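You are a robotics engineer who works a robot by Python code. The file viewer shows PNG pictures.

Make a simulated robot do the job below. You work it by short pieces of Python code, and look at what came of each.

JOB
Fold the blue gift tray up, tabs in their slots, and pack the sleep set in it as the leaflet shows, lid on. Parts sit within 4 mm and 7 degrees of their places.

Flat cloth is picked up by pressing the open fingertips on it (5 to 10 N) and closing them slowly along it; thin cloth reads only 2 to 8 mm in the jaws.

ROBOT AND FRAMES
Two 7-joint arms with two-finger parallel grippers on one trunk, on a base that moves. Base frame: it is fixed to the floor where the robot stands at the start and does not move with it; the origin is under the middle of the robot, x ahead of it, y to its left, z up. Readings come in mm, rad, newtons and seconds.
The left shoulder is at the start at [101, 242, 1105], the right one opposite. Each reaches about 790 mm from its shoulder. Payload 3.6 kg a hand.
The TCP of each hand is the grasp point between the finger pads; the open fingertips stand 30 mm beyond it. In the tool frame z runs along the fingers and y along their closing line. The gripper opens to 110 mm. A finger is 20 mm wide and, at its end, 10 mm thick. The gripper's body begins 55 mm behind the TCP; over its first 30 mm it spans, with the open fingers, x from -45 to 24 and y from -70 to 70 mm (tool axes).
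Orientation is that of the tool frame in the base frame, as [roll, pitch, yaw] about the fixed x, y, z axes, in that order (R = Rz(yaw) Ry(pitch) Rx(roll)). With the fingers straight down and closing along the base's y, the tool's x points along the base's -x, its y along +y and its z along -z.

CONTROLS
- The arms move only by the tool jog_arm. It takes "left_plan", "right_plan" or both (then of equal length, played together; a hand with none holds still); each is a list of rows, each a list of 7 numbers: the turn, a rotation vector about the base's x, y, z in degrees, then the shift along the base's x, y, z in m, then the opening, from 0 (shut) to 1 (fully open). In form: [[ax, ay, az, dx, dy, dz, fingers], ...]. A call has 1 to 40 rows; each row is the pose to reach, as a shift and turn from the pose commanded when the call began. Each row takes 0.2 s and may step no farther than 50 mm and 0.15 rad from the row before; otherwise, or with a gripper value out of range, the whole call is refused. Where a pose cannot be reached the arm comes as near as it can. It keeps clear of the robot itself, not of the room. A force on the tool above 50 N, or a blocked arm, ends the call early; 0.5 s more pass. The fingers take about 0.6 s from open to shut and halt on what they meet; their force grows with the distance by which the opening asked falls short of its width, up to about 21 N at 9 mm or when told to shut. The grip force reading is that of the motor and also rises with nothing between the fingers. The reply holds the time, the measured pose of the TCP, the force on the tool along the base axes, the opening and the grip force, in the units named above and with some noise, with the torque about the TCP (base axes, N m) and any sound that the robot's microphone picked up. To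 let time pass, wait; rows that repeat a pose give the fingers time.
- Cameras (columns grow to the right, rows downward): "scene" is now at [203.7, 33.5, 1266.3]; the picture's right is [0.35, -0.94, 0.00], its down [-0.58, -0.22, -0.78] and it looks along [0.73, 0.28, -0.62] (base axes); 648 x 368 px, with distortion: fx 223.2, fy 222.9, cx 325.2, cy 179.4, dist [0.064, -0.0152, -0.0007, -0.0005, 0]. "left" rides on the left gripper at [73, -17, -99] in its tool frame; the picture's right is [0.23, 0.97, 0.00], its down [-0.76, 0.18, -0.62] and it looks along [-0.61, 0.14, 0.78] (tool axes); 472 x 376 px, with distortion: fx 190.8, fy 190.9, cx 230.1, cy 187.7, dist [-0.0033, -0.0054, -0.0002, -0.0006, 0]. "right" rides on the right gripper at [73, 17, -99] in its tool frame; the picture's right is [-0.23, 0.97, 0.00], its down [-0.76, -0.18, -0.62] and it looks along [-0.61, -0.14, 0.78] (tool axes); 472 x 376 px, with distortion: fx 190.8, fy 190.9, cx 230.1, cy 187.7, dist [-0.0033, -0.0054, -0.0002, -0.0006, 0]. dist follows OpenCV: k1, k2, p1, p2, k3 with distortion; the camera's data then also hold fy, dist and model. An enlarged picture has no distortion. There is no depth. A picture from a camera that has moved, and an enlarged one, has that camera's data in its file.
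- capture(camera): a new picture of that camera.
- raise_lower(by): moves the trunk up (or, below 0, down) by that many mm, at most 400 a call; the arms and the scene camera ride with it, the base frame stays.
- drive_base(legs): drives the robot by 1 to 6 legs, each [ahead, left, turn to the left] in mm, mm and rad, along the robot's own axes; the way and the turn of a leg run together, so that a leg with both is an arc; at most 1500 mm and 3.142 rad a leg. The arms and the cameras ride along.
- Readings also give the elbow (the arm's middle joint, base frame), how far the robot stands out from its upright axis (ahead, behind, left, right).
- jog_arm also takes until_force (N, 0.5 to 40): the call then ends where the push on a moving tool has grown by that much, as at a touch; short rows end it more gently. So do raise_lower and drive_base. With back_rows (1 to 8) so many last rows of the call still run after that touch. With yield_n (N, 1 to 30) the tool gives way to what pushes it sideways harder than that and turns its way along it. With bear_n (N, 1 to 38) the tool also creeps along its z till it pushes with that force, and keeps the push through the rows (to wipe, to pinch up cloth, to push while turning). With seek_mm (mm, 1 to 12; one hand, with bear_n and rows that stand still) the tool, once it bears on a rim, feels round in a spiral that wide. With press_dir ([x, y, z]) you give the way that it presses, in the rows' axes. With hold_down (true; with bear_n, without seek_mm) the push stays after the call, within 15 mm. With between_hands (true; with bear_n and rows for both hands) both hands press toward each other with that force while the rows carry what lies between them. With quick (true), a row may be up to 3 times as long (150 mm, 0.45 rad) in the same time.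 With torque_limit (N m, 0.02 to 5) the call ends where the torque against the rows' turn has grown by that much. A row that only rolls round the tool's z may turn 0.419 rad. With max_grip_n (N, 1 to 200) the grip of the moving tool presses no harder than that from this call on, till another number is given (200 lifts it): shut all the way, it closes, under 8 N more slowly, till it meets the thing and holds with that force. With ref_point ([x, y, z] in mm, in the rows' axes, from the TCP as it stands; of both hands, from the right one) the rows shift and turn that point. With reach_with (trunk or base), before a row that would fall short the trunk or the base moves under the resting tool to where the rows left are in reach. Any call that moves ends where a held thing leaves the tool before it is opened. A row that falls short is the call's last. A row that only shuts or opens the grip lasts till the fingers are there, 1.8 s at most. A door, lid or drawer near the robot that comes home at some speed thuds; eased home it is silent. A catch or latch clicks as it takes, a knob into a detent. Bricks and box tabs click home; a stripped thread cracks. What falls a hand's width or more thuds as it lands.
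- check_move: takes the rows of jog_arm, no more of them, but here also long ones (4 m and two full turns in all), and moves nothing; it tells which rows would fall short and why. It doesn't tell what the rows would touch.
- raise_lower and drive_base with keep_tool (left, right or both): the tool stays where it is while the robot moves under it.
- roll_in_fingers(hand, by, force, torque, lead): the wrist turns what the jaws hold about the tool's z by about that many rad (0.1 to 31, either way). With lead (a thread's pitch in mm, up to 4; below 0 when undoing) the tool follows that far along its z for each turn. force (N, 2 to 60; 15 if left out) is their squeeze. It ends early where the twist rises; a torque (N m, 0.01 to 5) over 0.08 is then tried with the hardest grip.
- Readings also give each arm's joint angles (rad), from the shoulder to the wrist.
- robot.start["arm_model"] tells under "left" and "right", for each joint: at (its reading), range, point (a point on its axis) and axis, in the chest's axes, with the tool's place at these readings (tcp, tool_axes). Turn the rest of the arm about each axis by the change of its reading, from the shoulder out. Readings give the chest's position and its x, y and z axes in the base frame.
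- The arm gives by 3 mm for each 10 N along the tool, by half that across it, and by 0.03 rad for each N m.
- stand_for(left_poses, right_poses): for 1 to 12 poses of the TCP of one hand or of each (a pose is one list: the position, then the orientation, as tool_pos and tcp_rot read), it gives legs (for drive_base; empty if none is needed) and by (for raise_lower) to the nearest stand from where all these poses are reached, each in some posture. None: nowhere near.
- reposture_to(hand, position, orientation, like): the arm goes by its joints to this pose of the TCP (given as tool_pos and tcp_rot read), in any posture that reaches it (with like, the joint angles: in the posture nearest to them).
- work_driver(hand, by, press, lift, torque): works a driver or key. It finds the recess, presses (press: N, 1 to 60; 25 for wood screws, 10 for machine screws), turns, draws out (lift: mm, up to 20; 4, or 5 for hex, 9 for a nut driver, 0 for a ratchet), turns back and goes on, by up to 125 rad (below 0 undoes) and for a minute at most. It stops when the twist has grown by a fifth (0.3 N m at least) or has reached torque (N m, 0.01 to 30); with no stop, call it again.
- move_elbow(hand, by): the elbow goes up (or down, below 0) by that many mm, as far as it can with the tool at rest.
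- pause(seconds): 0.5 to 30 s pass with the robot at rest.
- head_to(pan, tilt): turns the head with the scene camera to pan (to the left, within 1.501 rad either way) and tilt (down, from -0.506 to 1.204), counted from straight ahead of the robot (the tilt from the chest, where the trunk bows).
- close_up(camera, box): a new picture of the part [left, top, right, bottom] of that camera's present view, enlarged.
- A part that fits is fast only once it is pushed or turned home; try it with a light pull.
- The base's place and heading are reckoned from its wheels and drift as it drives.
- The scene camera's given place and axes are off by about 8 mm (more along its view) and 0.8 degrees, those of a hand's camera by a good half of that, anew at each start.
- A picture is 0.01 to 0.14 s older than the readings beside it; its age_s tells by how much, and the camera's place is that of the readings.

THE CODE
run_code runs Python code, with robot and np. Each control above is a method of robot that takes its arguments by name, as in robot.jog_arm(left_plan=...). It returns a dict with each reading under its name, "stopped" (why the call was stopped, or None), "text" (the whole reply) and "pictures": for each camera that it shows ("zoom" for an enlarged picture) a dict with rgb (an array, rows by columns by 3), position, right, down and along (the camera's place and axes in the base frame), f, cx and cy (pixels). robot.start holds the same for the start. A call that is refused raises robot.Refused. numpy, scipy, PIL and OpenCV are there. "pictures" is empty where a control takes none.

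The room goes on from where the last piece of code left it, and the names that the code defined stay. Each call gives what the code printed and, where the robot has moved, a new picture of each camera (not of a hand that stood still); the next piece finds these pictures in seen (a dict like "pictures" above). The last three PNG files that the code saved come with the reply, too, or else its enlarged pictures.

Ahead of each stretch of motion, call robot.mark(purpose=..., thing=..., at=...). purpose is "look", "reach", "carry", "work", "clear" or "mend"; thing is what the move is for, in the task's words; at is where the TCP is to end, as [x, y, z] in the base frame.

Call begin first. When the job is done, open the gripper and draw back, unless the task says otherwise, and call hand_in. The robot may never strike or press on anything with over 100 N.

Request:
begin()

```text
The code runs in /workdir/runs/start0.
time: 0.0
left_tool_pos: [391.1, 443.0, 1127.1]
left_tcp_rot: [-3.141, 0.002, 3.141]
left_ft_force: [0.5, -1.0, -1.1]
left_ft_torque: [0.0, 0.01, 0.0]
left_width: 110.0
left_finger_force: 0.0
left_joint angles: [0.346, 2.14, 0.131, 1.833, 2.861, -2.023, 0.965]
left_elbow: [110.3, 503.8, 1279.1]
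right_tool_pos: [408.1, -50.5, 1106.1]
right_tcp_rot: [-3.141, 0.0, 3.141]
right_ft_force: [0.3, 0.4, -0.5]
right_ft_torque: [0.02, 0.01, 0.03]
right_width: 109.7
right_finger_force: 0.2
right_joint angles: [2.396, 0.387, -1.613, 1.84, -1.628, 1.957, -2.33]
right_elbow: [348.8, -331.8, 1273.6]
trunk travel left (down, up): [-222.0, 541.0]
robot x, y, heading: [-2.1, -2.9, -0.001]
stands out: [468.0, 273.0, 576.0, 387.0]
chest position: [81.2, 0.6, 1110.0]
chest axes: [[0.974, 0.0, -0.2264], [0.0, 1.0, -0.0002], [0.2264, 0.0002, 0.974]]
head pan, tilt: [0.361, 0.67]
at 0 s; pictures: scene, right, left
```

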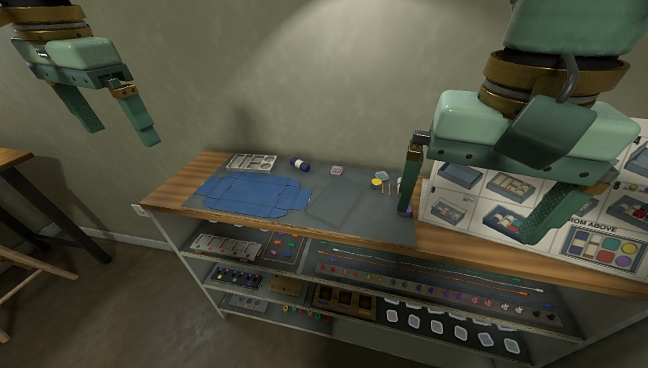

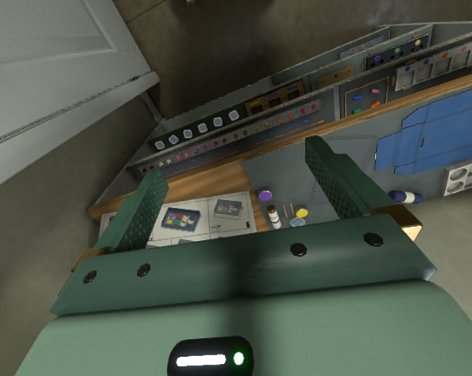

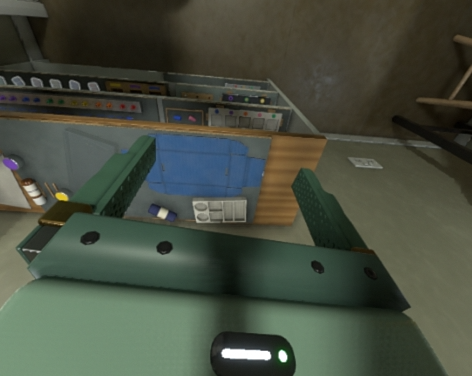

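```python
import pickle, json
from PIL import Image
print(robot.start.keys())
for k,v in robot.start['pictures'].items():
    print(k,{a:b for a,b in v.items() if a!='rgb'})
print(robot.start['arm_model'])
def save(p,name,scale=1):
    im=Image.fromarray(np.asarray(p['rgb']).astype(np.uint8))
    if scale!=1: im=im.resize((int(im.width*scale),int(im.height*scale)),Image.LANCZOS)
    im.save(name)
r=robot.close_up(camera='scene',box=[180,140,330,230]); z1=r['pictures']['zoom']; print(r['text']); print(z1['rgb'].shape)
r=robot.close_up(camera='scene',box=[290,150,430,240]); z2=r['pictures']['zoom']
r=robot.close_up(camera='scene',box=[410,130,648,290]); z3=r['pictures']['zoom']
```

```text
dict_keys(['stopped', 'text', 'time', 'left_tool_pos', 'left_tcp_rot', 'left_ft_force', 'left_ft_torque', 'left_width', 'left_finger_force', 'left_joint angles', 'left_elbow', 'right_tool_pos', 'right_tcp_rot', 'right_ft_force', 'right_ft_torque', 'right_width', 'right_finger_force', 'right_joint angles', 'right_elbow', 'trunk travel left (down, up)', 'robot x, y, heading', 'stands out', 'chest position', 'chest axes', 'head pan, tilt', 'pictures', 'arm_model'])
scene {'position': array([ 203.7,   33.5, 1266.3]), 'right': array([ 0.3532, -0.9356,  0.    ]), 'down': array([-0.5811, -0.2193, -0.7838]), 'along': array([ 0.7332,  0.2768, -0.6211]), 'f': 223.2, 'cx': 325.2, 'cy': 179.4, 'fy': 222.9, 'dist': array([ 0.064 , -0.0152, -0.0007, -0.0005,  0.    ]), 'model': 'radial', 'age_s': 0.043}
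right {'position': array([ 334.6,  -33.3, 1206.8]), 'right': array([ 0.2276,  0.9737, -0.0021]), 'down': array([ 0.7631, -0.1771,  0.6216]), 'along': array([ 0.6049, -0.1431, -0.7833]), 'f': 190.8, 'cx': 230.1, 'cy': 187.7, 'fy': 190.9, 'dist': array([-0.0033, -0.0054, -0.0002, -0.0006,  0.    ]), 'model': 'radial', 'age_s': 0.044}
left {'position': array([ 316.5,  424.5, 1226.2]), 'right': array([-2.275e-01,  9.738e-01, -9.000e-04]), 'down': array([0.7605, 0.1782, 0.6244]), 'along': array([ 0.6082,  0.1413, -0.7811]), 'f': 190.8, 'cx': 230.1, 'cy': 187.7, 'fy': 190.9, 'dist': array([-0.0033, -0.0054, -0.0002, -0.0006,  0.    ]), 'model': 'radial', 'age_s': 0.044}
{'left': {'at': [0.34575, 2.14065, 0.1302, 1.8326, 2.8599, -2.02196, 0.96499], 'range': [[-1.15192, 2.96706], [-0.40143, 2.56563], [-2.56563, 2.56563], [0.03491, 2.51327], [-2.86234, 2.86234], [-2.86234, 2.86234], [-3.00197, 3.00197]], 'point': [[19.4, 173.5, 0.2], [19.4, 241.5, 0.2], [2.2, 320.3, 47.7], [-11.7, 502.2, 171.4], [74.0, 499.0, 216.0], [252.7, 443.1, 273.4], [265.3, 443.1, 219.8]], 'axis': [[0.0, -1.0, -0.0002], [0.9407, 0.0, 0.3393], [0.1831, -0.8419, -0.5076], [0.4055, 0.5351, -0.7412], [-0.9125, 0.2856, -0.293], [-0.8069, -0.4936, 0.3246], [-0.2284, 0.0002, 0.9736]], 'slides': [False, False, False, False, False, False, False], 'tcp': [296.1, 443.0, 88.4], 'tool_axes': [[-0.9736, -0.0008, -0.2284], [-0.0007, 1.0, -0.0004], [0.2284, -0.0002, -0.9736]]}, 'right': {'at': [2.39581, 0.38711, -1.61356, 1.84045, -1.62787, 1.95634, -2.33001], 'range': [[-1.15192, 2.96706], [-0.40143, 2.56563], [-2.56563, 2.56563], [0.03491, 2.51327], [-2.86234, 2.86234], [-2.86234, 2.86234], [-3.00197, 3.00197]], 'point': [[19.4, -173.9, 0.1], [19.4, -241.9, 0.1], [78.2, -277.2, 63.8], [223.7, -332.7, 219.7], [253.6, -244.7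, 246.1], [275.1, -50.3, 257.5], [287.5, -50.3, 203.9]], 'axis': [[0.0, -1.0, -0.0002], [0.735, 0.0001, -0.6781], [0.628, -0.3775, 0.6805], [-0.7234, 0.0394, 0.6893], [0.1094, 0.9923, 0.0581], [-0.499, 0.5959, -0.6292], [0.226, 0.0001, -0.9741]], 'slides': [False, False, False, False, False, False, False], 'tcp': [318.0, -50.3, 72.4], 'tool_axes': [[-0.9741, -0.0003, -0.226], [-0.0003, 1.0, 0.0], [0.226, 0.0001, -0.9741]]}}
4.14 times; it has an f, cx and cy of its own
(372, 648, 3)
at 0 s; pictures: 002_zoom.png, 003_zoom.png, 004_zoom.png
```

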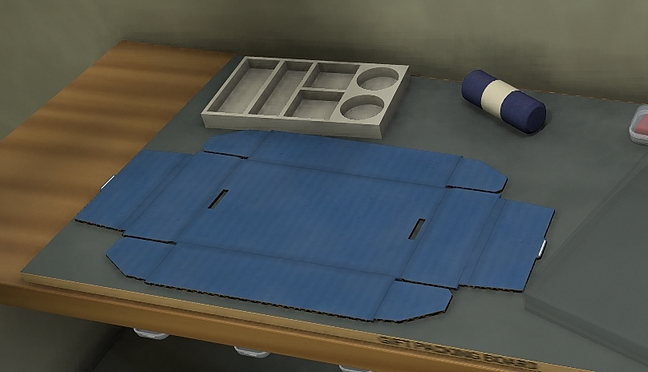

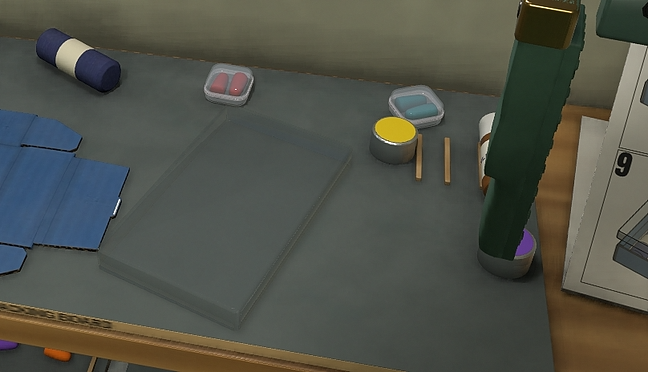

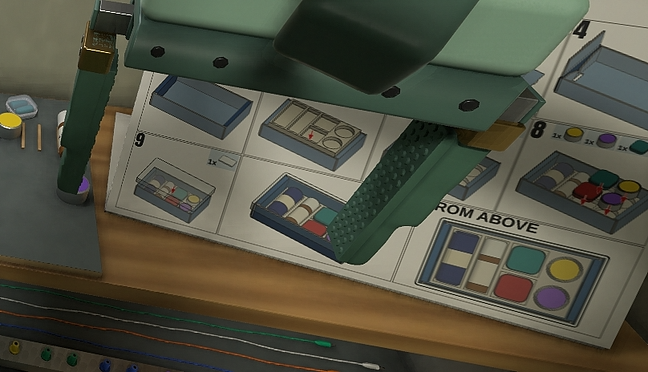

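```python
import cv2
from scipy.spatial.transform import Rotation as Rot
def ray(p,u,v):
    if 'dist' in p and p.get('dist') is not None and np.any(np.asarray(p['dist'])!=0):
        K=np.array([[p['f'],0,p['cx']],[0,p.get('fy',p['f']),p['cy']],[0,0,1.]])
        x,y=cv2.undistortPointsIter(np.array([[[u,v]]],float),K,np.asarray(p['dist'],float),None,None,(3,50,1e-9))[0,0]
    else:
        x=(u-p['cx'])/p['f']; y=(v-p['cy'])/p.get('fy',p['f'])
    d=x*np.asarray(p['right'])+y*np.asarray(p['down'])+np.asarray(p['along'])
    return np.asarray(p['position'],float), d/np.linalg.norm(d)
def onz(p,u,v,z):
    o,d=ray(p,u,v); return o+d*(z-o[2])/d[2]
def proj(p,X):
    X=np.atleast_2d(np.asarray(X,float))-np.asarray(p['position'])
    c=np.stack([X@np.asarray(p['right']),X@np.asarray(p['down']),X@np.asarray(p['along'])],1)
    x=c[:,0]/c[:,2]; y=c[:,1]/c[:,2]
    if p.get('dist') is not None:
        k1,k2,p1,p2,k3=p['dist']; r2=x*x+y*y; s=1+k1*r2+k2*r2**2+k3*r2**3
        x,y=x*s+2*p1*x*y+p2*(r2+2*x*x), y*s+p1*(r2+2*y*y)+2*p2*x*y
    return np.stack([x*p['f']+p['cx'],y*p.get('fy',p['f'])+p['cy']],1)
def tri(*obs):
    A=np.zeros((3,3));b=np.zeros(3);rs=[]
    for p,u,v in obs:
        o,d=ray(p,u,v);M=np.eye(3)-np.outer(d,d);A+=M;b+=M@o;rs.append((M,o))
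    X=np.linalg.solve(A,b)
    return X,[round(float(np.linalg.norm(M@(X-o))),1) for M,o in rs]
def zoom(cam,box):
    return robot.close_up(camera=cam,box=list(map(int,box)))['pictures']['zoom']
np.set_printoptions(precision=1,suppress=True,linewidth=160)
print({a:b for a,b in z1.items() if a!='rgb'})
l1=zoom('left',[140,115,290,235]); r1=zoom('right',[360,80,472,220]); r2=zoom('right',[220,160,340,250])
```

```text
{'position': array([ 203.7,   33.5, 1266.3]), 'right': array([ 0.4, -0.9,  0. ]), 'down': array([-0.6, -0.2, -0.8]), 'along': array([ 0.7,  0.3, -0.6]), 'f': 924.0, 'cx': 607.4, 'cy': 162.9, 'age_s': 0.043}
at 0 s; pictures: 005_zoom.png, 006_zoom.png, 007_zoom.png
```

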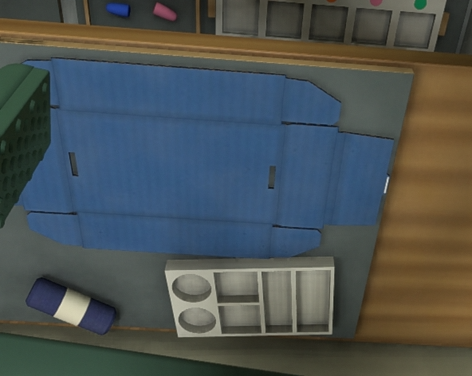

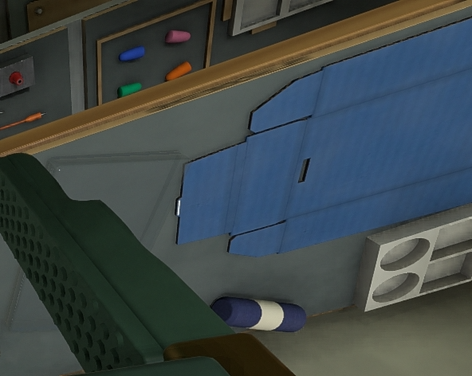

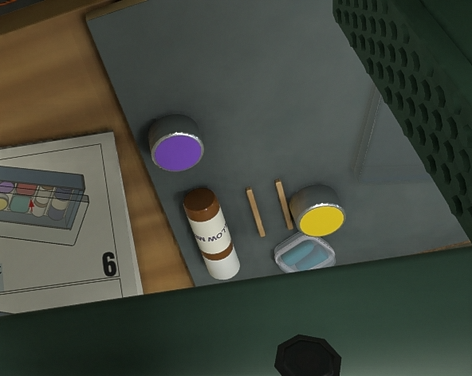

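```python
print('slotR',tri((z1,417,229),(l1,73,164),(r1,304,170)))
print('slotL',tri((z1,218,199),(l1,272,177)))
print('tabR',tri((z1,542,249),(r1,179,207)))
print('tabL',tri((z1,107,183),(l1,387,185)))
print('board corner',tri((z1,22,273),(l1,414,70)))
print('yellow',tri((z2,395,130),(r2,323,219)))
print('stick1',tri((z2,420,135),(r2,291,229)),tri((z2,419,178),(r2,279,182)))
print('stick2',tri((z2,447,138),(r2,262,236)),tri((z2,447,182),(r2,250,189)))
print('roll',tri((z1,497,97),(l1,72,306),(r1,267,315)))
```

```text
slotR (array([596.7, 322.6, 834.4]), [1.2, 0.4, 1.6])
slotL (array([577.2, 475.4, 831.3]), [1.1, 1.1])
tabR (array([609.8, 233.6, 833.9]), [1.1, 1.1])
tabL (array([565.7, 567.8, 828.1]), [1.1, 1.1])
board corner (array([471.7, 554.1, 825.1]), [3.4, 3.4])
yellow (array([749.7,  73.2, 840.7]), [1.4, 1.4])
stick1 (array([782.9,  56.7, 815.9]), [1.1, 1.1]) (array([727. ,  48.8, 820.7]), [1.4, 1.4])
stick2 (array([793.7,  36.5, 809.7]), [1.7, 1.7]) (array([732.1,  29.1, 818.3]), [1.8, 1.8])
roll (array([738.9, 328.5, 852.1]), [1.1, 0.5, 0.7])
at 0 s; pictures: none, as the robot has not moved
```

```python
def ortho(ps,x0,x1,y0,y1,z,s=2.0,grid=50,name=None):
    # picture: right = -y, up = +x
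    W=int((y1-y0)*s);H=int((x1-x0)*s)
    yy=y1-(np.arange(W)+.5)/s; xx=x1-(np.arange(H)+.5)/s
    Y,X=np.meshgrid(yy,xx); P=np.stack([X.ravel(),Y.ravel(),np.full(X.size,z)],1)
    out=np.zeros((H,W,3),np.uint8)
    if isinstance(ps,dict): ps=[ps]
    for p in ps:
        uv=proj(p,P).astype(np.float32).reshape(H,W,2)
        im=np.asarray(p['rgb']).astype(np.uint8)
        w=cv2.remap(im,uv[...,0],uv[...,1],cv2.INTER_CUBIC)
        front=((P-np.asarray(p['position']))@np.asarray(p['along'])>0).reshape(H,W)
        m=(uv[...,0]>=0)&(uv[...,0]<im.shape[1]-1)&(uv[...,1]>=0)&(uv[...,1]<im.shape[0]-1)&front
        out[m]=w[m]
    if grid:
        for gx in range(int(np.ceil(x0/grid))*grid,int(x1),grid):
            r=int((x1-gx)*s); 
            if 0<=r<H:
                out[r,::4]=(255,255,0); cv2.putText(out,str(gx),(2,r-2),0,0.4,(255,255,0),1)
        for gy in range(int(np.ceil(y0/grid))*grid,int(y1),grid):
            c=int((y1-gy)*s)
            if 0<=c<W:
                out[::4,c]=(255,255,0); cv2.putText(out,str(gy),(c+2,12),0,0.4,(255,255,0),1)
    if name: Image.fromarray(out).save(name)
    return out
ortho([robot.start['pictures']['scene'],z2,z1],400,850,-120,680,829,s=1.6,name='top.png')
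dn=[np.pi,0,np.pi]
print(robot.stand_for(left_poses=[[570,560,850]+dn,[730,480,860]+dn,[500,400,860]+dn],right_poses=[[600,240,850]+dn,[760,0,850]+dn,[760,80,850]+dn,[740,330,850]+dn,[590,450,880]+dn])['text'])
```

```text
legs: [[225.0, 225.0, 0.0], [0.0, 0.0, 0.262]]
by: 0.0
at 0 s; pictures: scene, top.png
```

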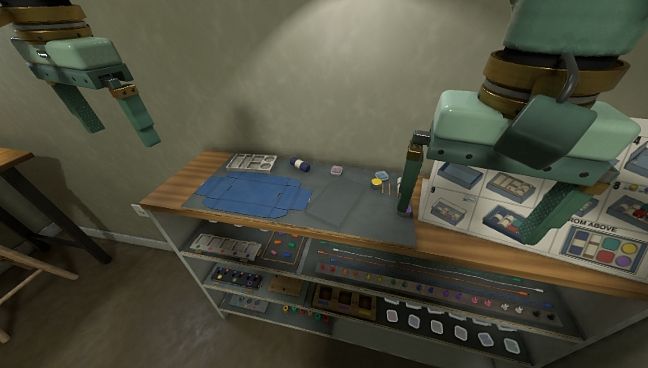

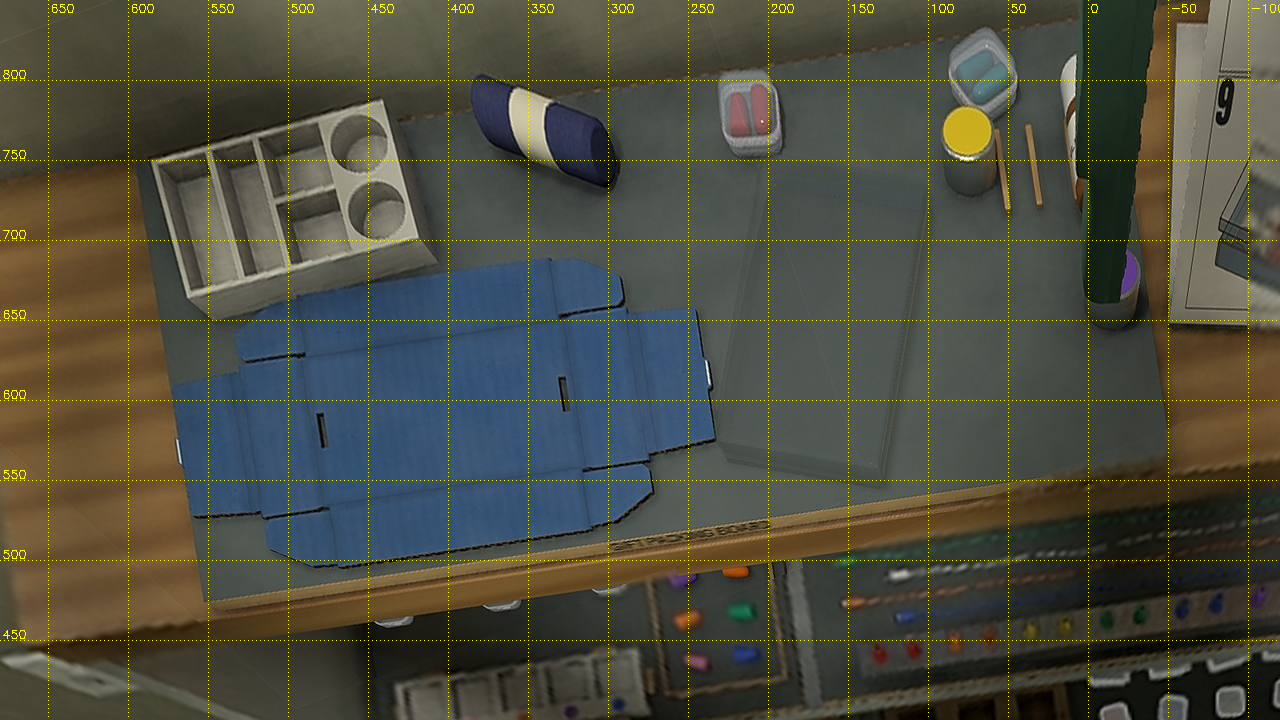

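```python
S=dict(robot.start)
def upd(r):
    for k,v in r.items():
        if k not in('pictures','text'): S[k]=v
    return r
def pose(h): return np.array(S[h+'_tool_pos'],float), Rot.from_euler('xyz',S[h+'_tcp_rot'])
OPEN={'left':1.0,'right':1.0}
def Rzy(z,y):
    z=np.array(z,float);z/=np.linalg.norm(z);y=np.array(y,float);y-=z*(y@z);y/=np.linalg.norm(y)
    return Rot.from_matrix(np.stack([np.cross(y,z),y,z],1))
def mkrows(ways,step=40.,rstep=0.13,nmin=1):
    # ways: {hand:[(pos|None,R|None,open_mm|None),...]} equal length
    n=len(next(iter(ways.values()))); rows={h:[] for h in ways}
    st={h:pose(h) for h in ways}; prev={h:(st[h][0],st[h][1],OPEN[h]) for h in ways}
    steps=step if isinstance(step,(list,tuple)) else [step]*n
    for i in range(n):
        tg={};k=nmin
        for h in ways:
            p,R,o=ways[h][i]; p0,R0,o0=prev[h]
            p=p0 if p is None else np.array(p,float); R=R0 if R is None else R; o=o0 if o is None else o/110.
            tg[h]=(p,R,o); k=max(k,int(np.ceil(np.linalg.norm(p-p0)/steps[i]-1e-6)),int(np.ceil((R*R0.inv()).magnitude()/rstep-1e-6)))
        for h in ways:
            p,R,o=tg[h]; p0,R0,o0=prev[h]; rv=(R*R0.inv()).as_rotvec()
            for j in range(1,k+1):
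                t=j/k; Rt=Rot.from_rotvec(rv*t)*R0
                rows[h].append([float(a) for a in list(np.degrees((Rt*st[h][1].inv()).as_rotvec()))+list((p0+(p-p0)*t-st[h][0])/1000)+[np.clip(o0+(o-o0)*t,0,1)]])
            prev[h]=tg[h]
    return rows
def brief(r,hs=('left','right')):
    s='t=%.1f stopped=%s'%(r['time'],r['stopped'])
    for h in hs:
        if h+'_tool_pos' in r:
            s+='\n  %s p=%s rot=%s F=%s T=%s w=%.1f g=%.1f'%(h,np.array(r[h+'_tool_pos']),np.round(np.degrees(r[h+'_tcp_rot']),1),np.array(r[h+'_ft_force']),[round(float(a),2) for a in r[h+'_ft_torque']],r[h+'_width'],r[h+'_finger_force'])
    known=('left_','right_','time','trunk','robot x','stands','chest','head')
    ex=[l for l in r['text'].split('\n') if l and not l.startswith(known)]
    if ex: s+='\n  '+' | '.join(ex)
    print(s)
def move(left=None,right=None,step=40.,rstep=0.13,hold=0,quiet=False,**kw):
    ways={h:w for h,w in(('left',left),('right',right)) if w is not None}
    rows=mkrows(ways,step,rstep)
    for h in rows: rows[h]+= [rows[h][-1]]*hold
    r=upd(robot.jog_arm(**{h+'_plan':rows[h] for h in rows},**kw))
    for h in rows: OPEN[h]=rows[h][-1][6]
    if not quiet: brief(r,list(ways))
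    return r
def check(left=None,right=None,step=1000.,rstep=1.):
    ways={h:w for h,w in(('left',left),('right',right)) if w is not None}
    rows=mkrows(ways,step,rstep)
    print(robot.check_move(**{h+'_plan':rows[h] for h in rows})['text'])
robot.mark(purpose='look',thing='leaflet',at=[440,170,1106])
r=move(right=[([440,170,1106],None,None)])
r=upd(robot.head_to(pan=-0.42,tilt=0.5)); brief(r,[])
sc=robot.capture(camera='scene')['pictures']['scene']
```

```text
t=2.3 stopped=None
  right p=[ 439.4  170.7 1109.6] rot=[-180.    -0.1  180. ] F=[0.5 0.4 0.2] T=[-0.01, 0.03, -0.01] w=109.7 g=0.0
  right joints allow a turn about the tool's z of: [5.585, -0.349]
t=3.8 stopped=None
at 4 s; pictures: scene, right
```

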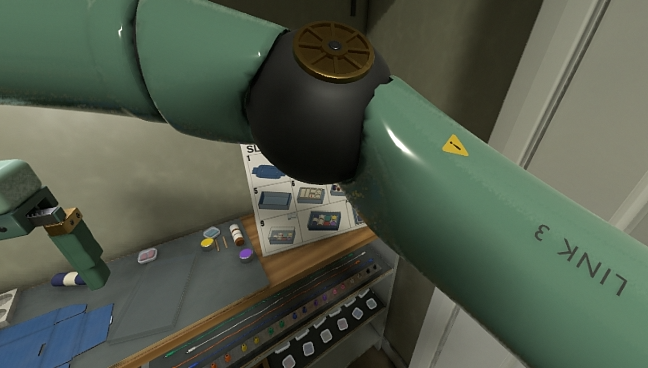

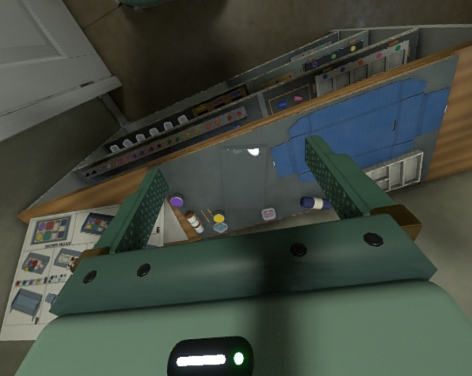

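```python
print(S['right_elbow'],sc['position'])
a1=zoom('scene',[235,135,375,260]); a2=zoom('right',[0,205,130,345]); a3=zoom('scene',[190,205,280,275])
```

```text
[332.2, -95.8, 1255.5] [ 207.   -40.3 1282.8]
at 4 s; pictures: 014_zoom.png, 015_zoom.png, 016_zoom.png
```

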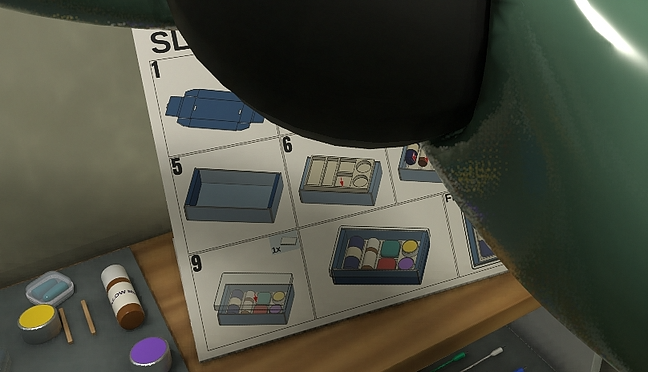

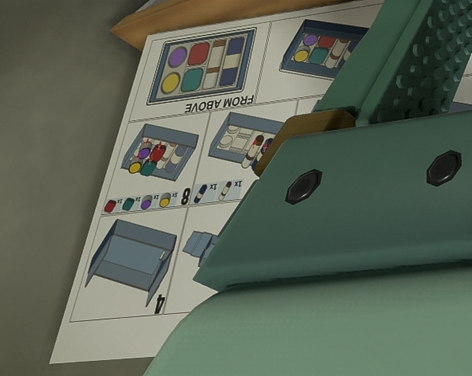

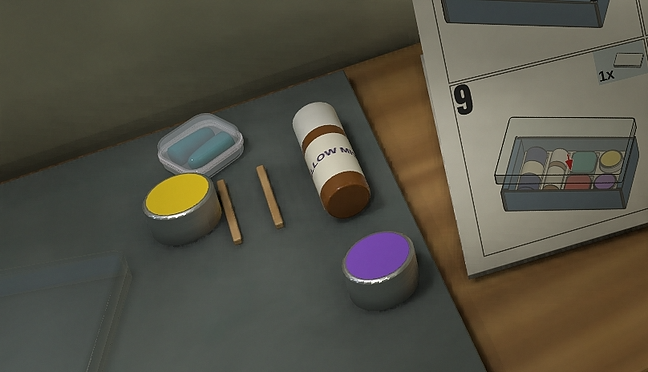

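```python
s0=robot.start['pictures']['scene']; L0=robot.start['pictures']['left']
print('table foot',onz(s0,108,262,0),'stool foot',onz(s0,76,277,0),onz(s0,3,340,0),'table corner',onz(s0,33,152,750),onz(s0,33,152,900))
print('left cam',onz(L0,395,119,0),onz(L0,432,101,0),onz(L0,458,38,0))
print('bench foot',onz(s0,222,318,0),'corner',onz(s0,140,203,820))
a4=zoom('right',[30,208,95,252])
Image.fromarray(a4['rgb']).rotate(180).save('fa.png')
Image.fromarray(z3['rgb']).crop((400,190,630,340)).resize((920,600),Image.LANCZOS).save('fb.png')
```

```text
table foot [ 485.4 1537.     0. ] stool foot [ 363.6 1603.1    0. ] [  52.7 1565.4    0. ] table corner [ 558.7 1445.2  750. ] [ 455.6 1035.1  900. ]
left cam [ 479.5 1550.2    0. ] [ 331.1 1693.     0. ] [  39.9 1568.4    0. ]
bench foot [463.1 686.    0. ] corner [452.3 671.8 820. ]
at 4 s; pictures: fa.png, fb.png
```

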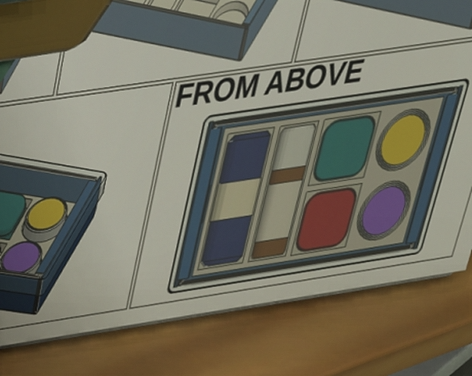

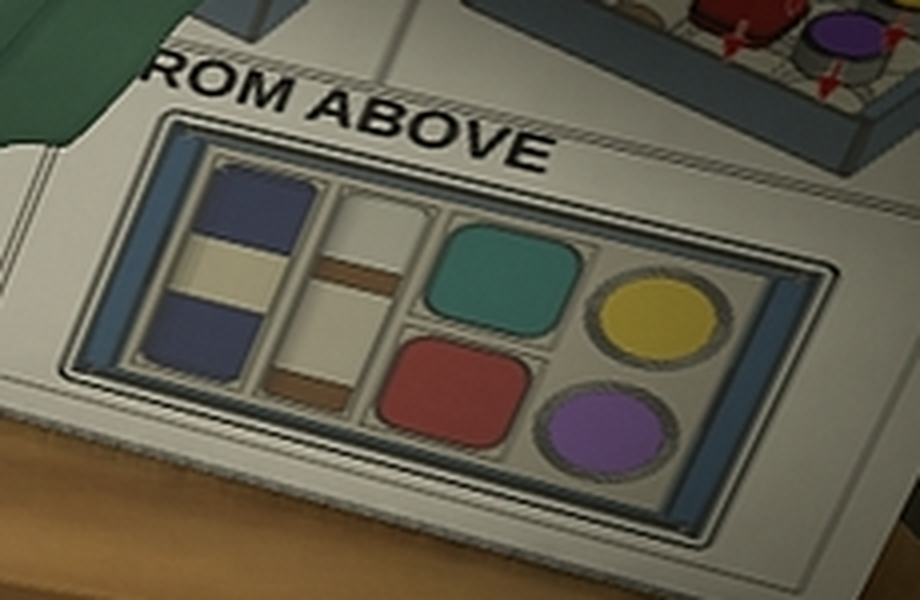

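```python
robot.mark(purpose='reach',thing='blue gift tray',at=[440,170,1106])
r=upd(robot.drive_base(legs=[[0,230,0]],keep_tool='right')); brief(r); print(r['robot x, y, heading'])
```

```text
t=9.1 stopped=None
  left p=[ 392.3  673.7 1128.3] rot=[-180.     0.1  179.9] F=[ 0.5 -0.9  0.2] T=[0.02, -0.03, -0.02] w=110.0 g=0.1
  right p=[ 437.9  171.4 1108.8] rot=[179.9  -0.1 179.8] F=[-0.4 -0.6  0.3] T=[0.02, 0.04, 0.0] w=109.7 g=0.0
[1.1, 232.2, -0.008]
at 9 s; pictures: scene, left
```

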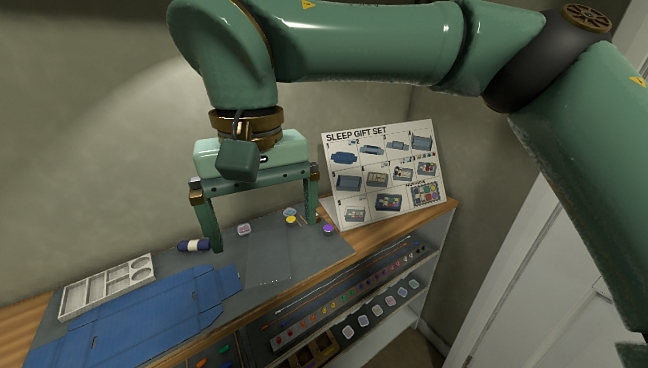

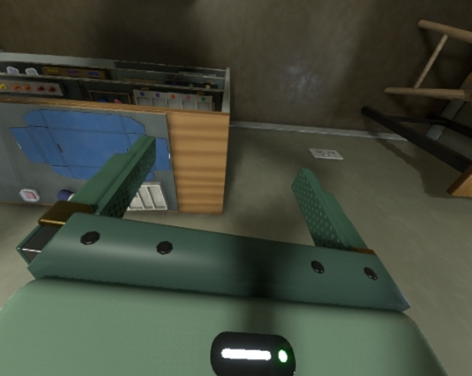

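```python
b1=zoom('scene',[320,125,410,176]); b2=zoom('scene',[365,120,455,185]); b3=zoom('scene',[325,160,450,232])
for i,b in enumerate((b1,b2,b3)): save(b,'lf%d.png'%i,2)
```

```text
at 9 s; pictures: lf0.png, lf1.png, lf2.png
```

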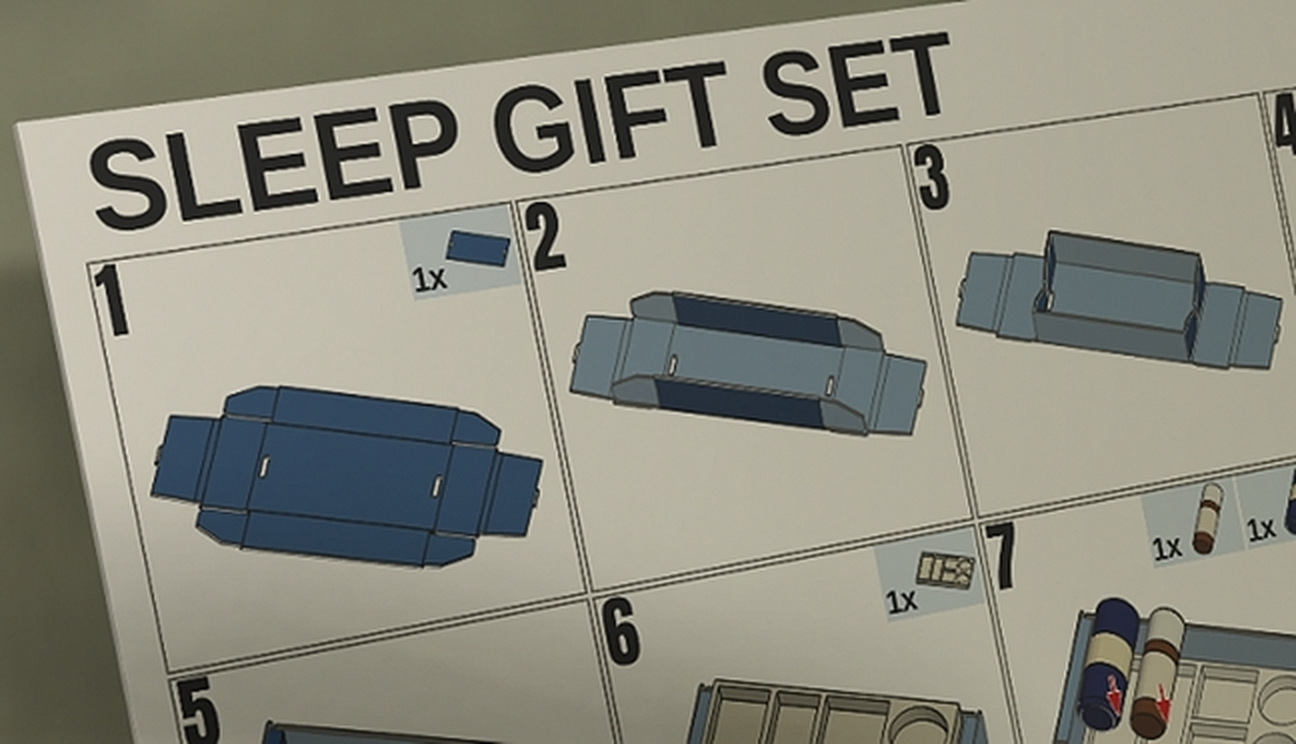

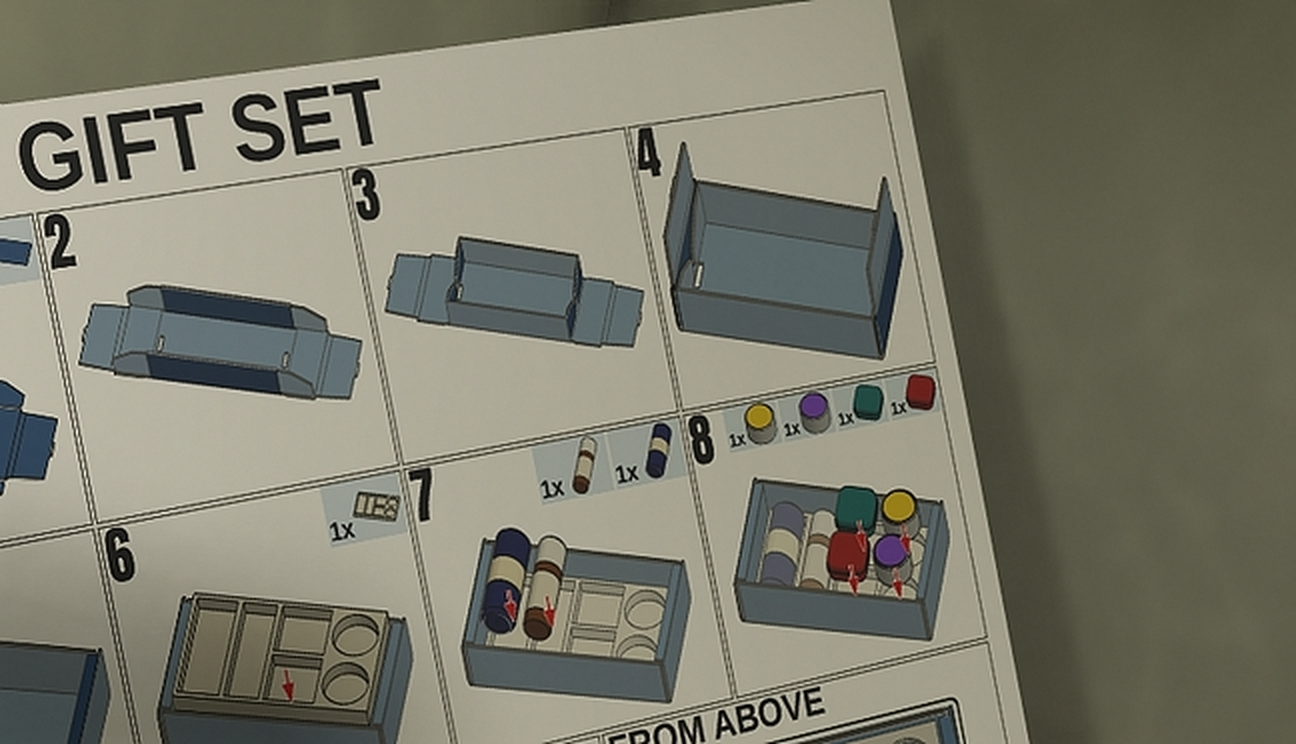

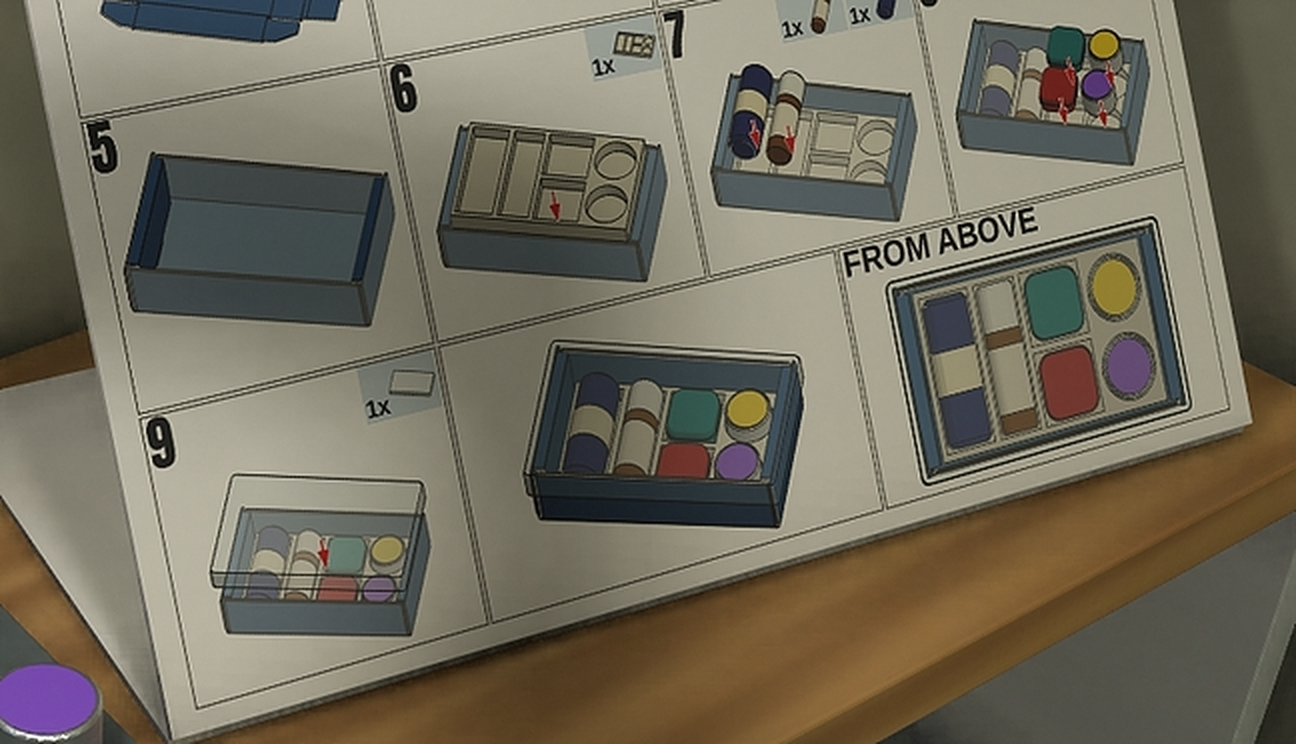

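```python
robot.mark(purpose='reach',thing='blue gift tray',at=[585,320,1108])
r=upd(robot.drive_base(legs=[[145,72,0.156]])); brief(r); print(r['robot x, y, heading'],r['stands out'])
r=upd(robot.head_to(pan=0.0,tilt=0.8)); print(r['chest position'],r['chest axes'])
```

```text
t=11.8 stopped=None
  left p=[ 457.5  813.3 1128.2] rot=[ 180.    -0.1 -171.1] F=[ 0.8 -0.3  0.5] T=[0.01, 0.03, 0.01] w=110.0 g=0.1
  right p=[ 581.2  323.8 1108.1] rot=[ 180.    -0.1 -171.1] F=[ 0.3 -0.6 -0.5] T=[0.01, 0.02, 0.0] w=109.7 g=0.1
[141.8, 315.5, 0.154] [497.0, 284.0, 576.0, 393.0]
[219.9, 327.8, 1108.8] [[0.9625, 0.1495, -0.2264], [-0.1535, 0.9881, -0.0002], [0.2237, 0.0349, 0.974]]
at 13 s; pictures: scene, right, left
```

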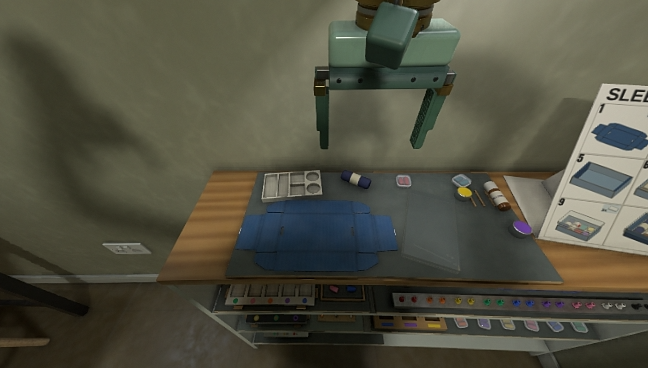

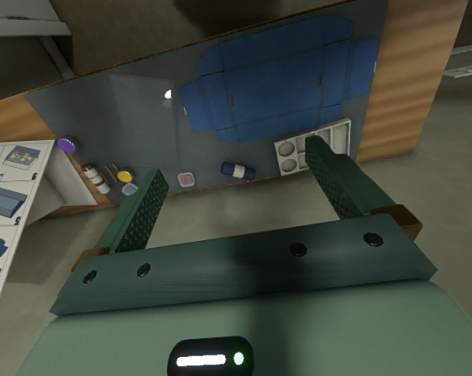

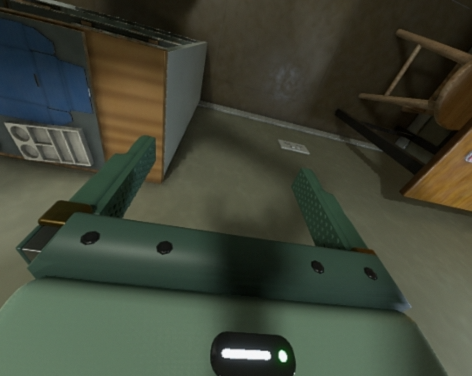

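```python
P1={k:dict(v) for k,v in seen.items()}
c1=zoom('scene',[228,190,330,280]); c2=zoom('scene',[305,190,407,280]); c3=zoom('right',[170,30,290,150]); c4=zoom('right',[270,5,390,135]); c5=zoom('left',[0,15,110,175])
save(c1,'c1.png',2);save(c2,'c2.png',2)
im=np.concatenate([np.asarray(Image.fromarray(c['rgb']).resize((c['rgb'].shape[1]*2,c['rgb'].shape[0]*2),Image.LANCZOS)) for c in (c3,c4)],1); Image.fromarray(im).save('c34.png'); print([c['rgb'].shape for c in (c1,c2,c3,c4,c5)])
```

```text
[(372, 648, 3), (372, 648, 3), (376, 472, 3), (376, 472, 3), (376, 472, 3)]
at 13 s; pictures: c1.png, c2.png, c34.png
```

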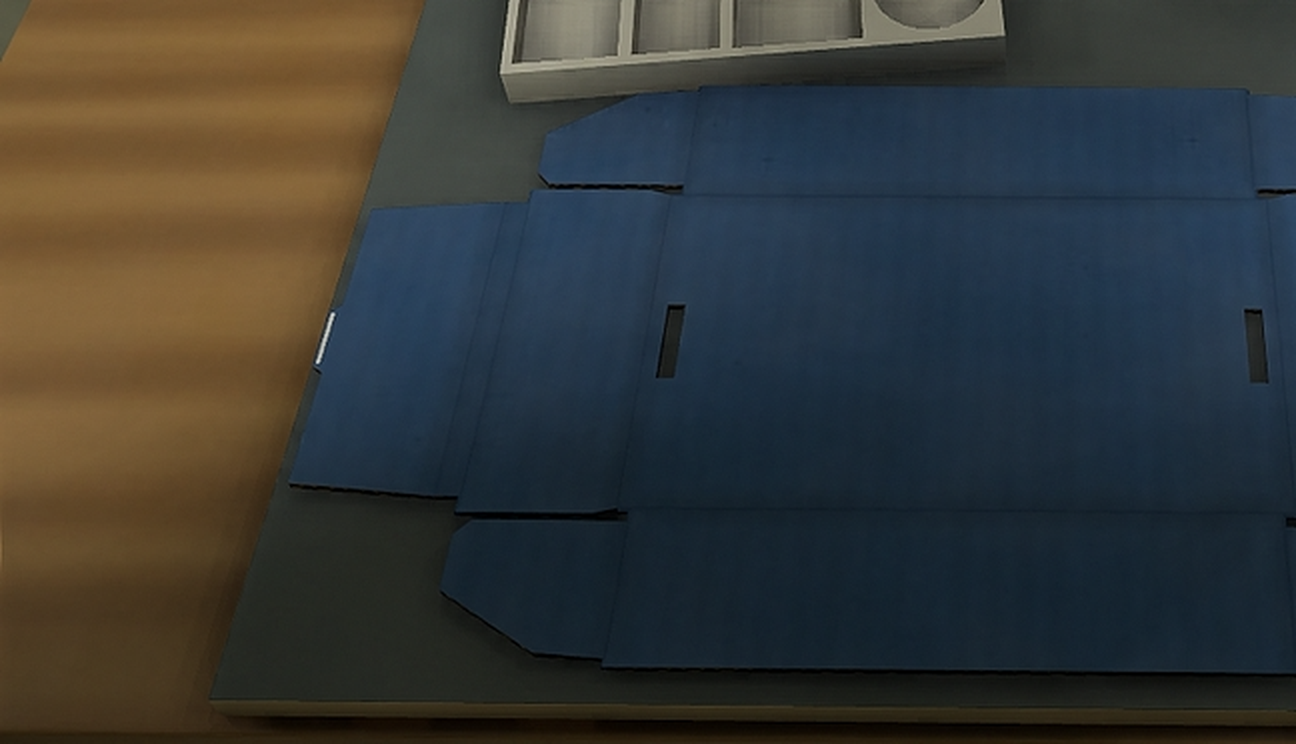

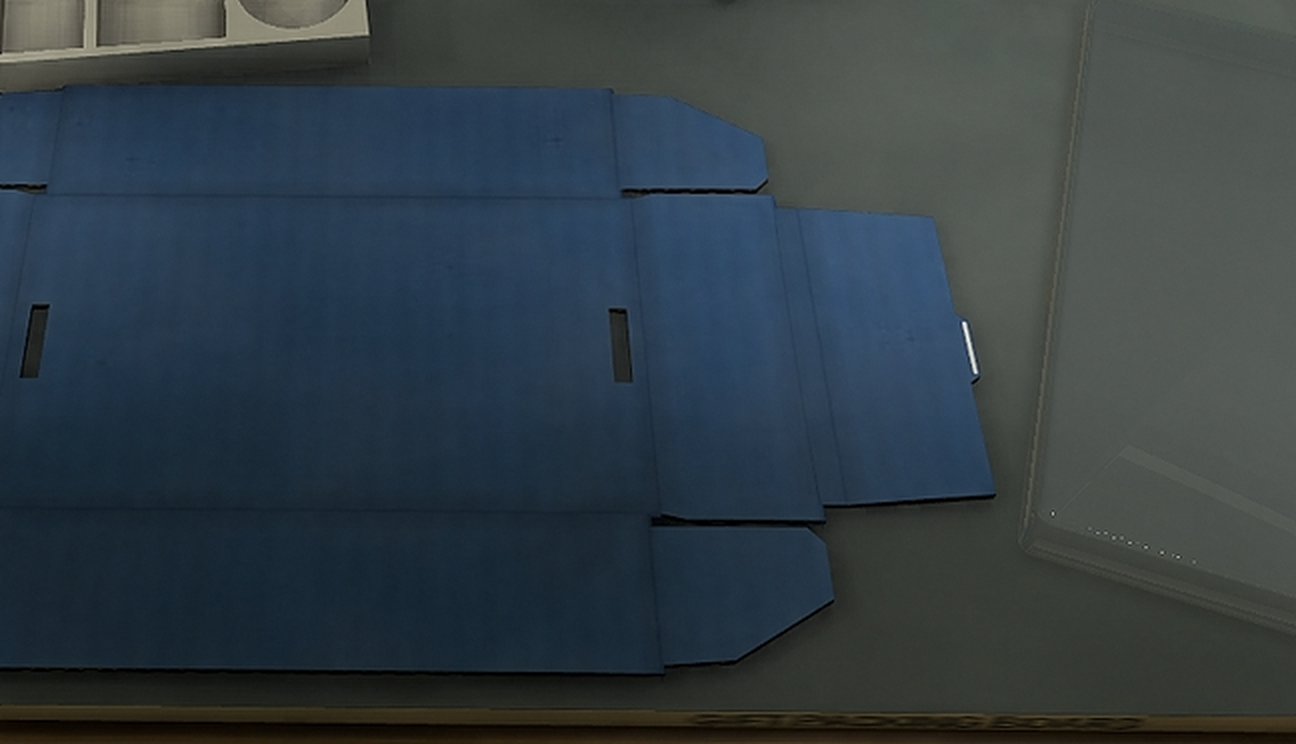

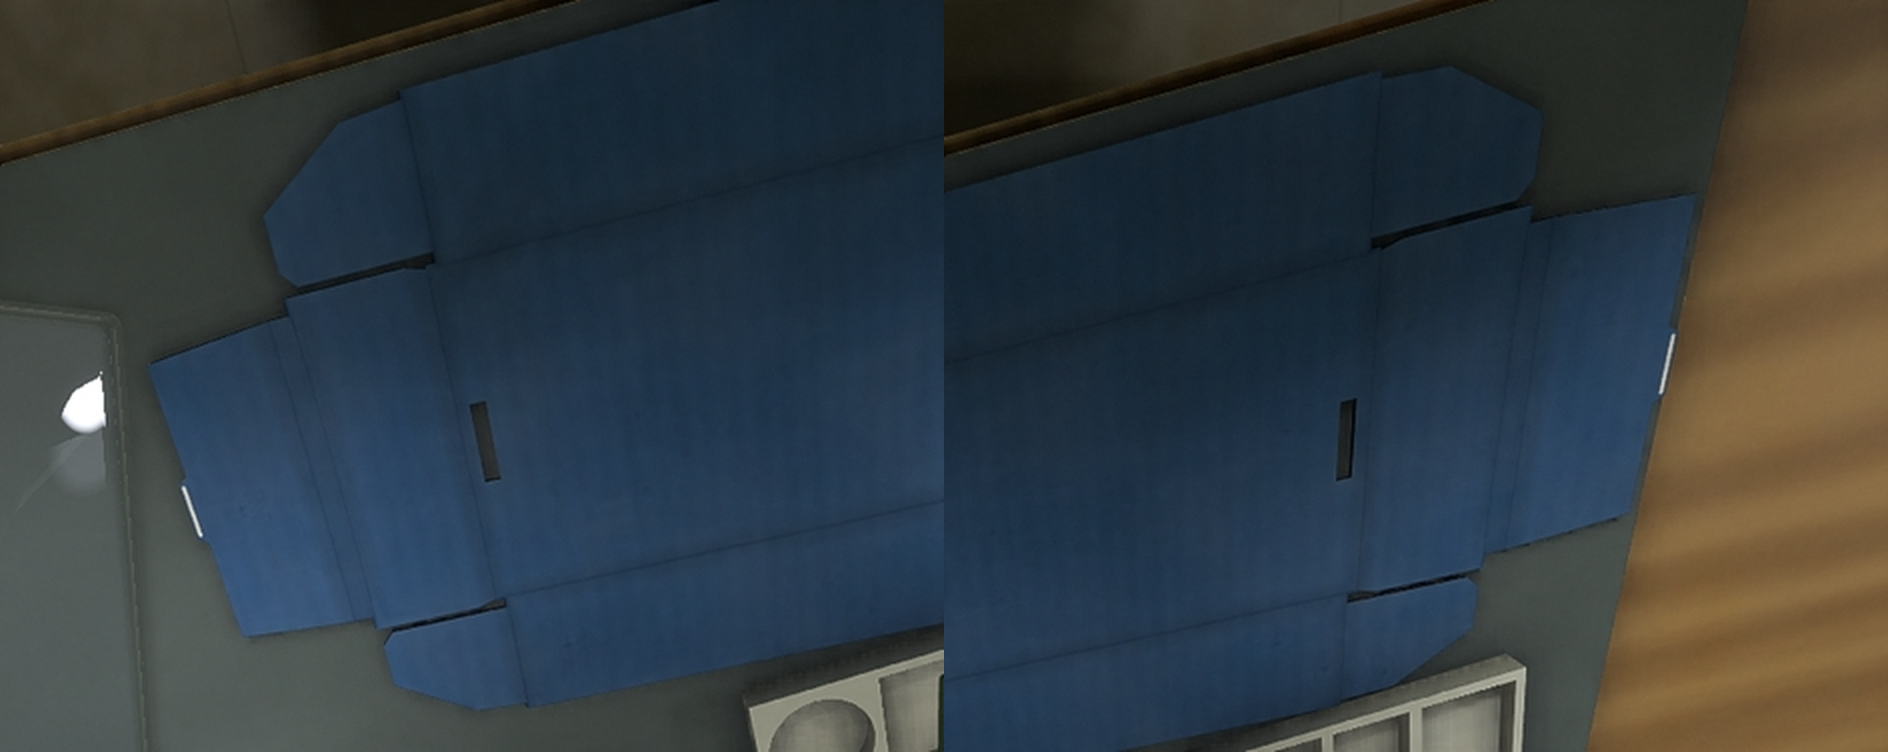

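```python
def h(p,u,v,s=2): return (p,(u+.5)/s-.5,(v+.5)/s-.5)
pts={
'nearL':(h(c1,602,667),h(c4,437,72)),'nearR':(h(c2,664,674),h(c3,400,92)),
'farL':(h(c1,701,87),h(c4,397,703)),'farR':(h(c2,612,89),h(c3,527,707)),
'tipLn':(h(c1,290,484),h(c4,751,195)),'tipLf':(h(c1,372,209),h(c4,678,518)),
'tipRn':(h(c2,995,494),h(c3,150,364)),'tipRf':(h(c2,934,217),h(c3,245,637)),
'slotL_fo':(h(c1,668,305),h(c4,407,479)),'slotL_ni':(h(c1,673,377),h(c4,397,402)),
'slotR_fo':(h(c2,626,309),h(c3,485,481)),'slotR_ni':(h(c2,615,381),h(c3,486,401)),
'wallLn':(h(c1,455,512),h(c4,587,206)),'wallLf':(h(c1,533,190),h(c4,536,569)),
'wallRn':(h(c2,825,519),h(c3,286,298)),'wallRf':(h(c2,773,196),h(c3,376,629)),
'earLn':(h(c1,441,590),h(c4,598,111)),'earLn2':(h(c1,534,653),h(c4,506,66)),'earRn':(h(c2,834,599),h(c3,264,215)),'earRn2':(h(c2,735,660),h(c3,337,123)),
'earRf':(h(c2,764,138),h(c3,393,684)),'earRf2':(h(c2,673,98),h(c3,477,710)),'earLf':(h(c1,546,134),h(c4,527,631)),
'cornLn':(h(c1,617,509),h(c4,438,249)),'cornLf':(h(c1,668,196),h(c4,416,591)),'cornRn':(h(c2,661,515),h(c3,426,268)),'cornRf':(h(c2,633,198),h(c3,496,597)),
}
T={k:tri(*v) for k,v in pts.items()}
C=(T['slotL_fo'][0]+T['slotL_ni'][0]+T['slotR_fo'][0]+T['slotR_ni'][0])/4
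d=(T['tipLn'][0]+T['tipLf'][0]-T['tipRn'][0]-T['tipRf'][0]); ang=np.arctan2(-d[0],d[1]); print(C,np.degrees(ang))
Rb=Rot.from_euler('z',ang)
for k,(X,e) in T.items(): print(k,X,e,Rb.inv().apply(X-C))
```

```text
[585.9 400.6 838.4] 8.27230463366027
nearL [491.3 465.4 840.7] [0.4, 0.4] [-84.3  77.7   2.3]
nearR [514.1 310.7 839.7] [1.8, 1.8] [-83.9 -78.6   1.3]
farL [657.  490.7 837.4] [0.1, 0.1] [83.4 79.  -1. ]
farR [682.5 334.4 834.2] [1.5, 1.5] [ 86.2 -79.3  -4.2]
tipLn [522.1 553.3 841.3] [0.6, 0.6] [-41.2 160.3   2.8]
tipLf [603.6 567.8 835.5] [0.0, 0.0] [ 41.6 163.   -2.9]
tipRn [568.9 235.1 840.7] [2.2, 2.2] [ -40.6 -161.3    2.3]
tipRf [649.9 245.2 837.2] [1.9, 1.9] [  41.  -162.9   -1.2]
slotL_fo [585.6 479.  837.4] [0.1, 0.1] [11.  77.7 -1. ]
slotL_ni [564.1 470.8 840. ] [0.3, 0.3] [-11.4  72.6   1.6]
slotR_fo [607.9 325.4 837.5] [1.7, 1.7] [ 11.  -77.5  -0.9]
slotR_ni [585.8 327.  838.8] [1.5, 1.5] [-10.6 -72.8   0.3]
wallLn [521.4 511.5 840.5] [0.1, 0.1] [-47.8 119.1   2.1]
wallLf [615.3 526.2 837.3] [0.2, 0.2] [ 47.2 120.1  -1.2]
wallRn [555.9 275.3 841.2] [1.9, 1.9] [ -47.7 -119.6    2.8]
wallRf [651.1 287.7 835.6] [2.1, 2.1] [  48.4 -121.1   -2.8]
earLn [501.9 506.9 842.9] [0.0, 0.0] [-67.8 117.3   4.5]
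earLn2 [491.4 481.2 842.5] [0.0, 0.0] [-81.8  93.4   4.1]
earRn [536.8 273.1 840.9] [2.2, 2.2] [ -66.9 -119.1    2.5]
earRn2 [519.  294.9 841.3] [2.3, 2.3] [-81.3 -94.9   2.9]
earRf [669.8 290.9 836.7] [1.9, 1.9] [  67.3 -120.6   -1.8]
earRf2 [682.7 317.2 833.4] [1.2, 1.2] [ 83.8 -96.4  -5. ]
earLf [636.  530.2 834.7] [0.3, 0.3] [ 68.3 121.1  -3.7]
cornLn [527.9 473.8 840.6] [0.1, 0.1] [-46.8  80.9   2.2]
cornLf [619.8 489.6 836. ] [0.1, 0.1] [46.4 83.2 -2.4]
cornRn [552.1 313.4 838.7] [1.7, 1.7] [-46.  -81.4   0.3]
cornRf [642.9 326.2 837.7] [1.4, 1.4] [ 45.7 -81.7  -0.7]
at 13 s; pictures: none, as the robot has not moved
```

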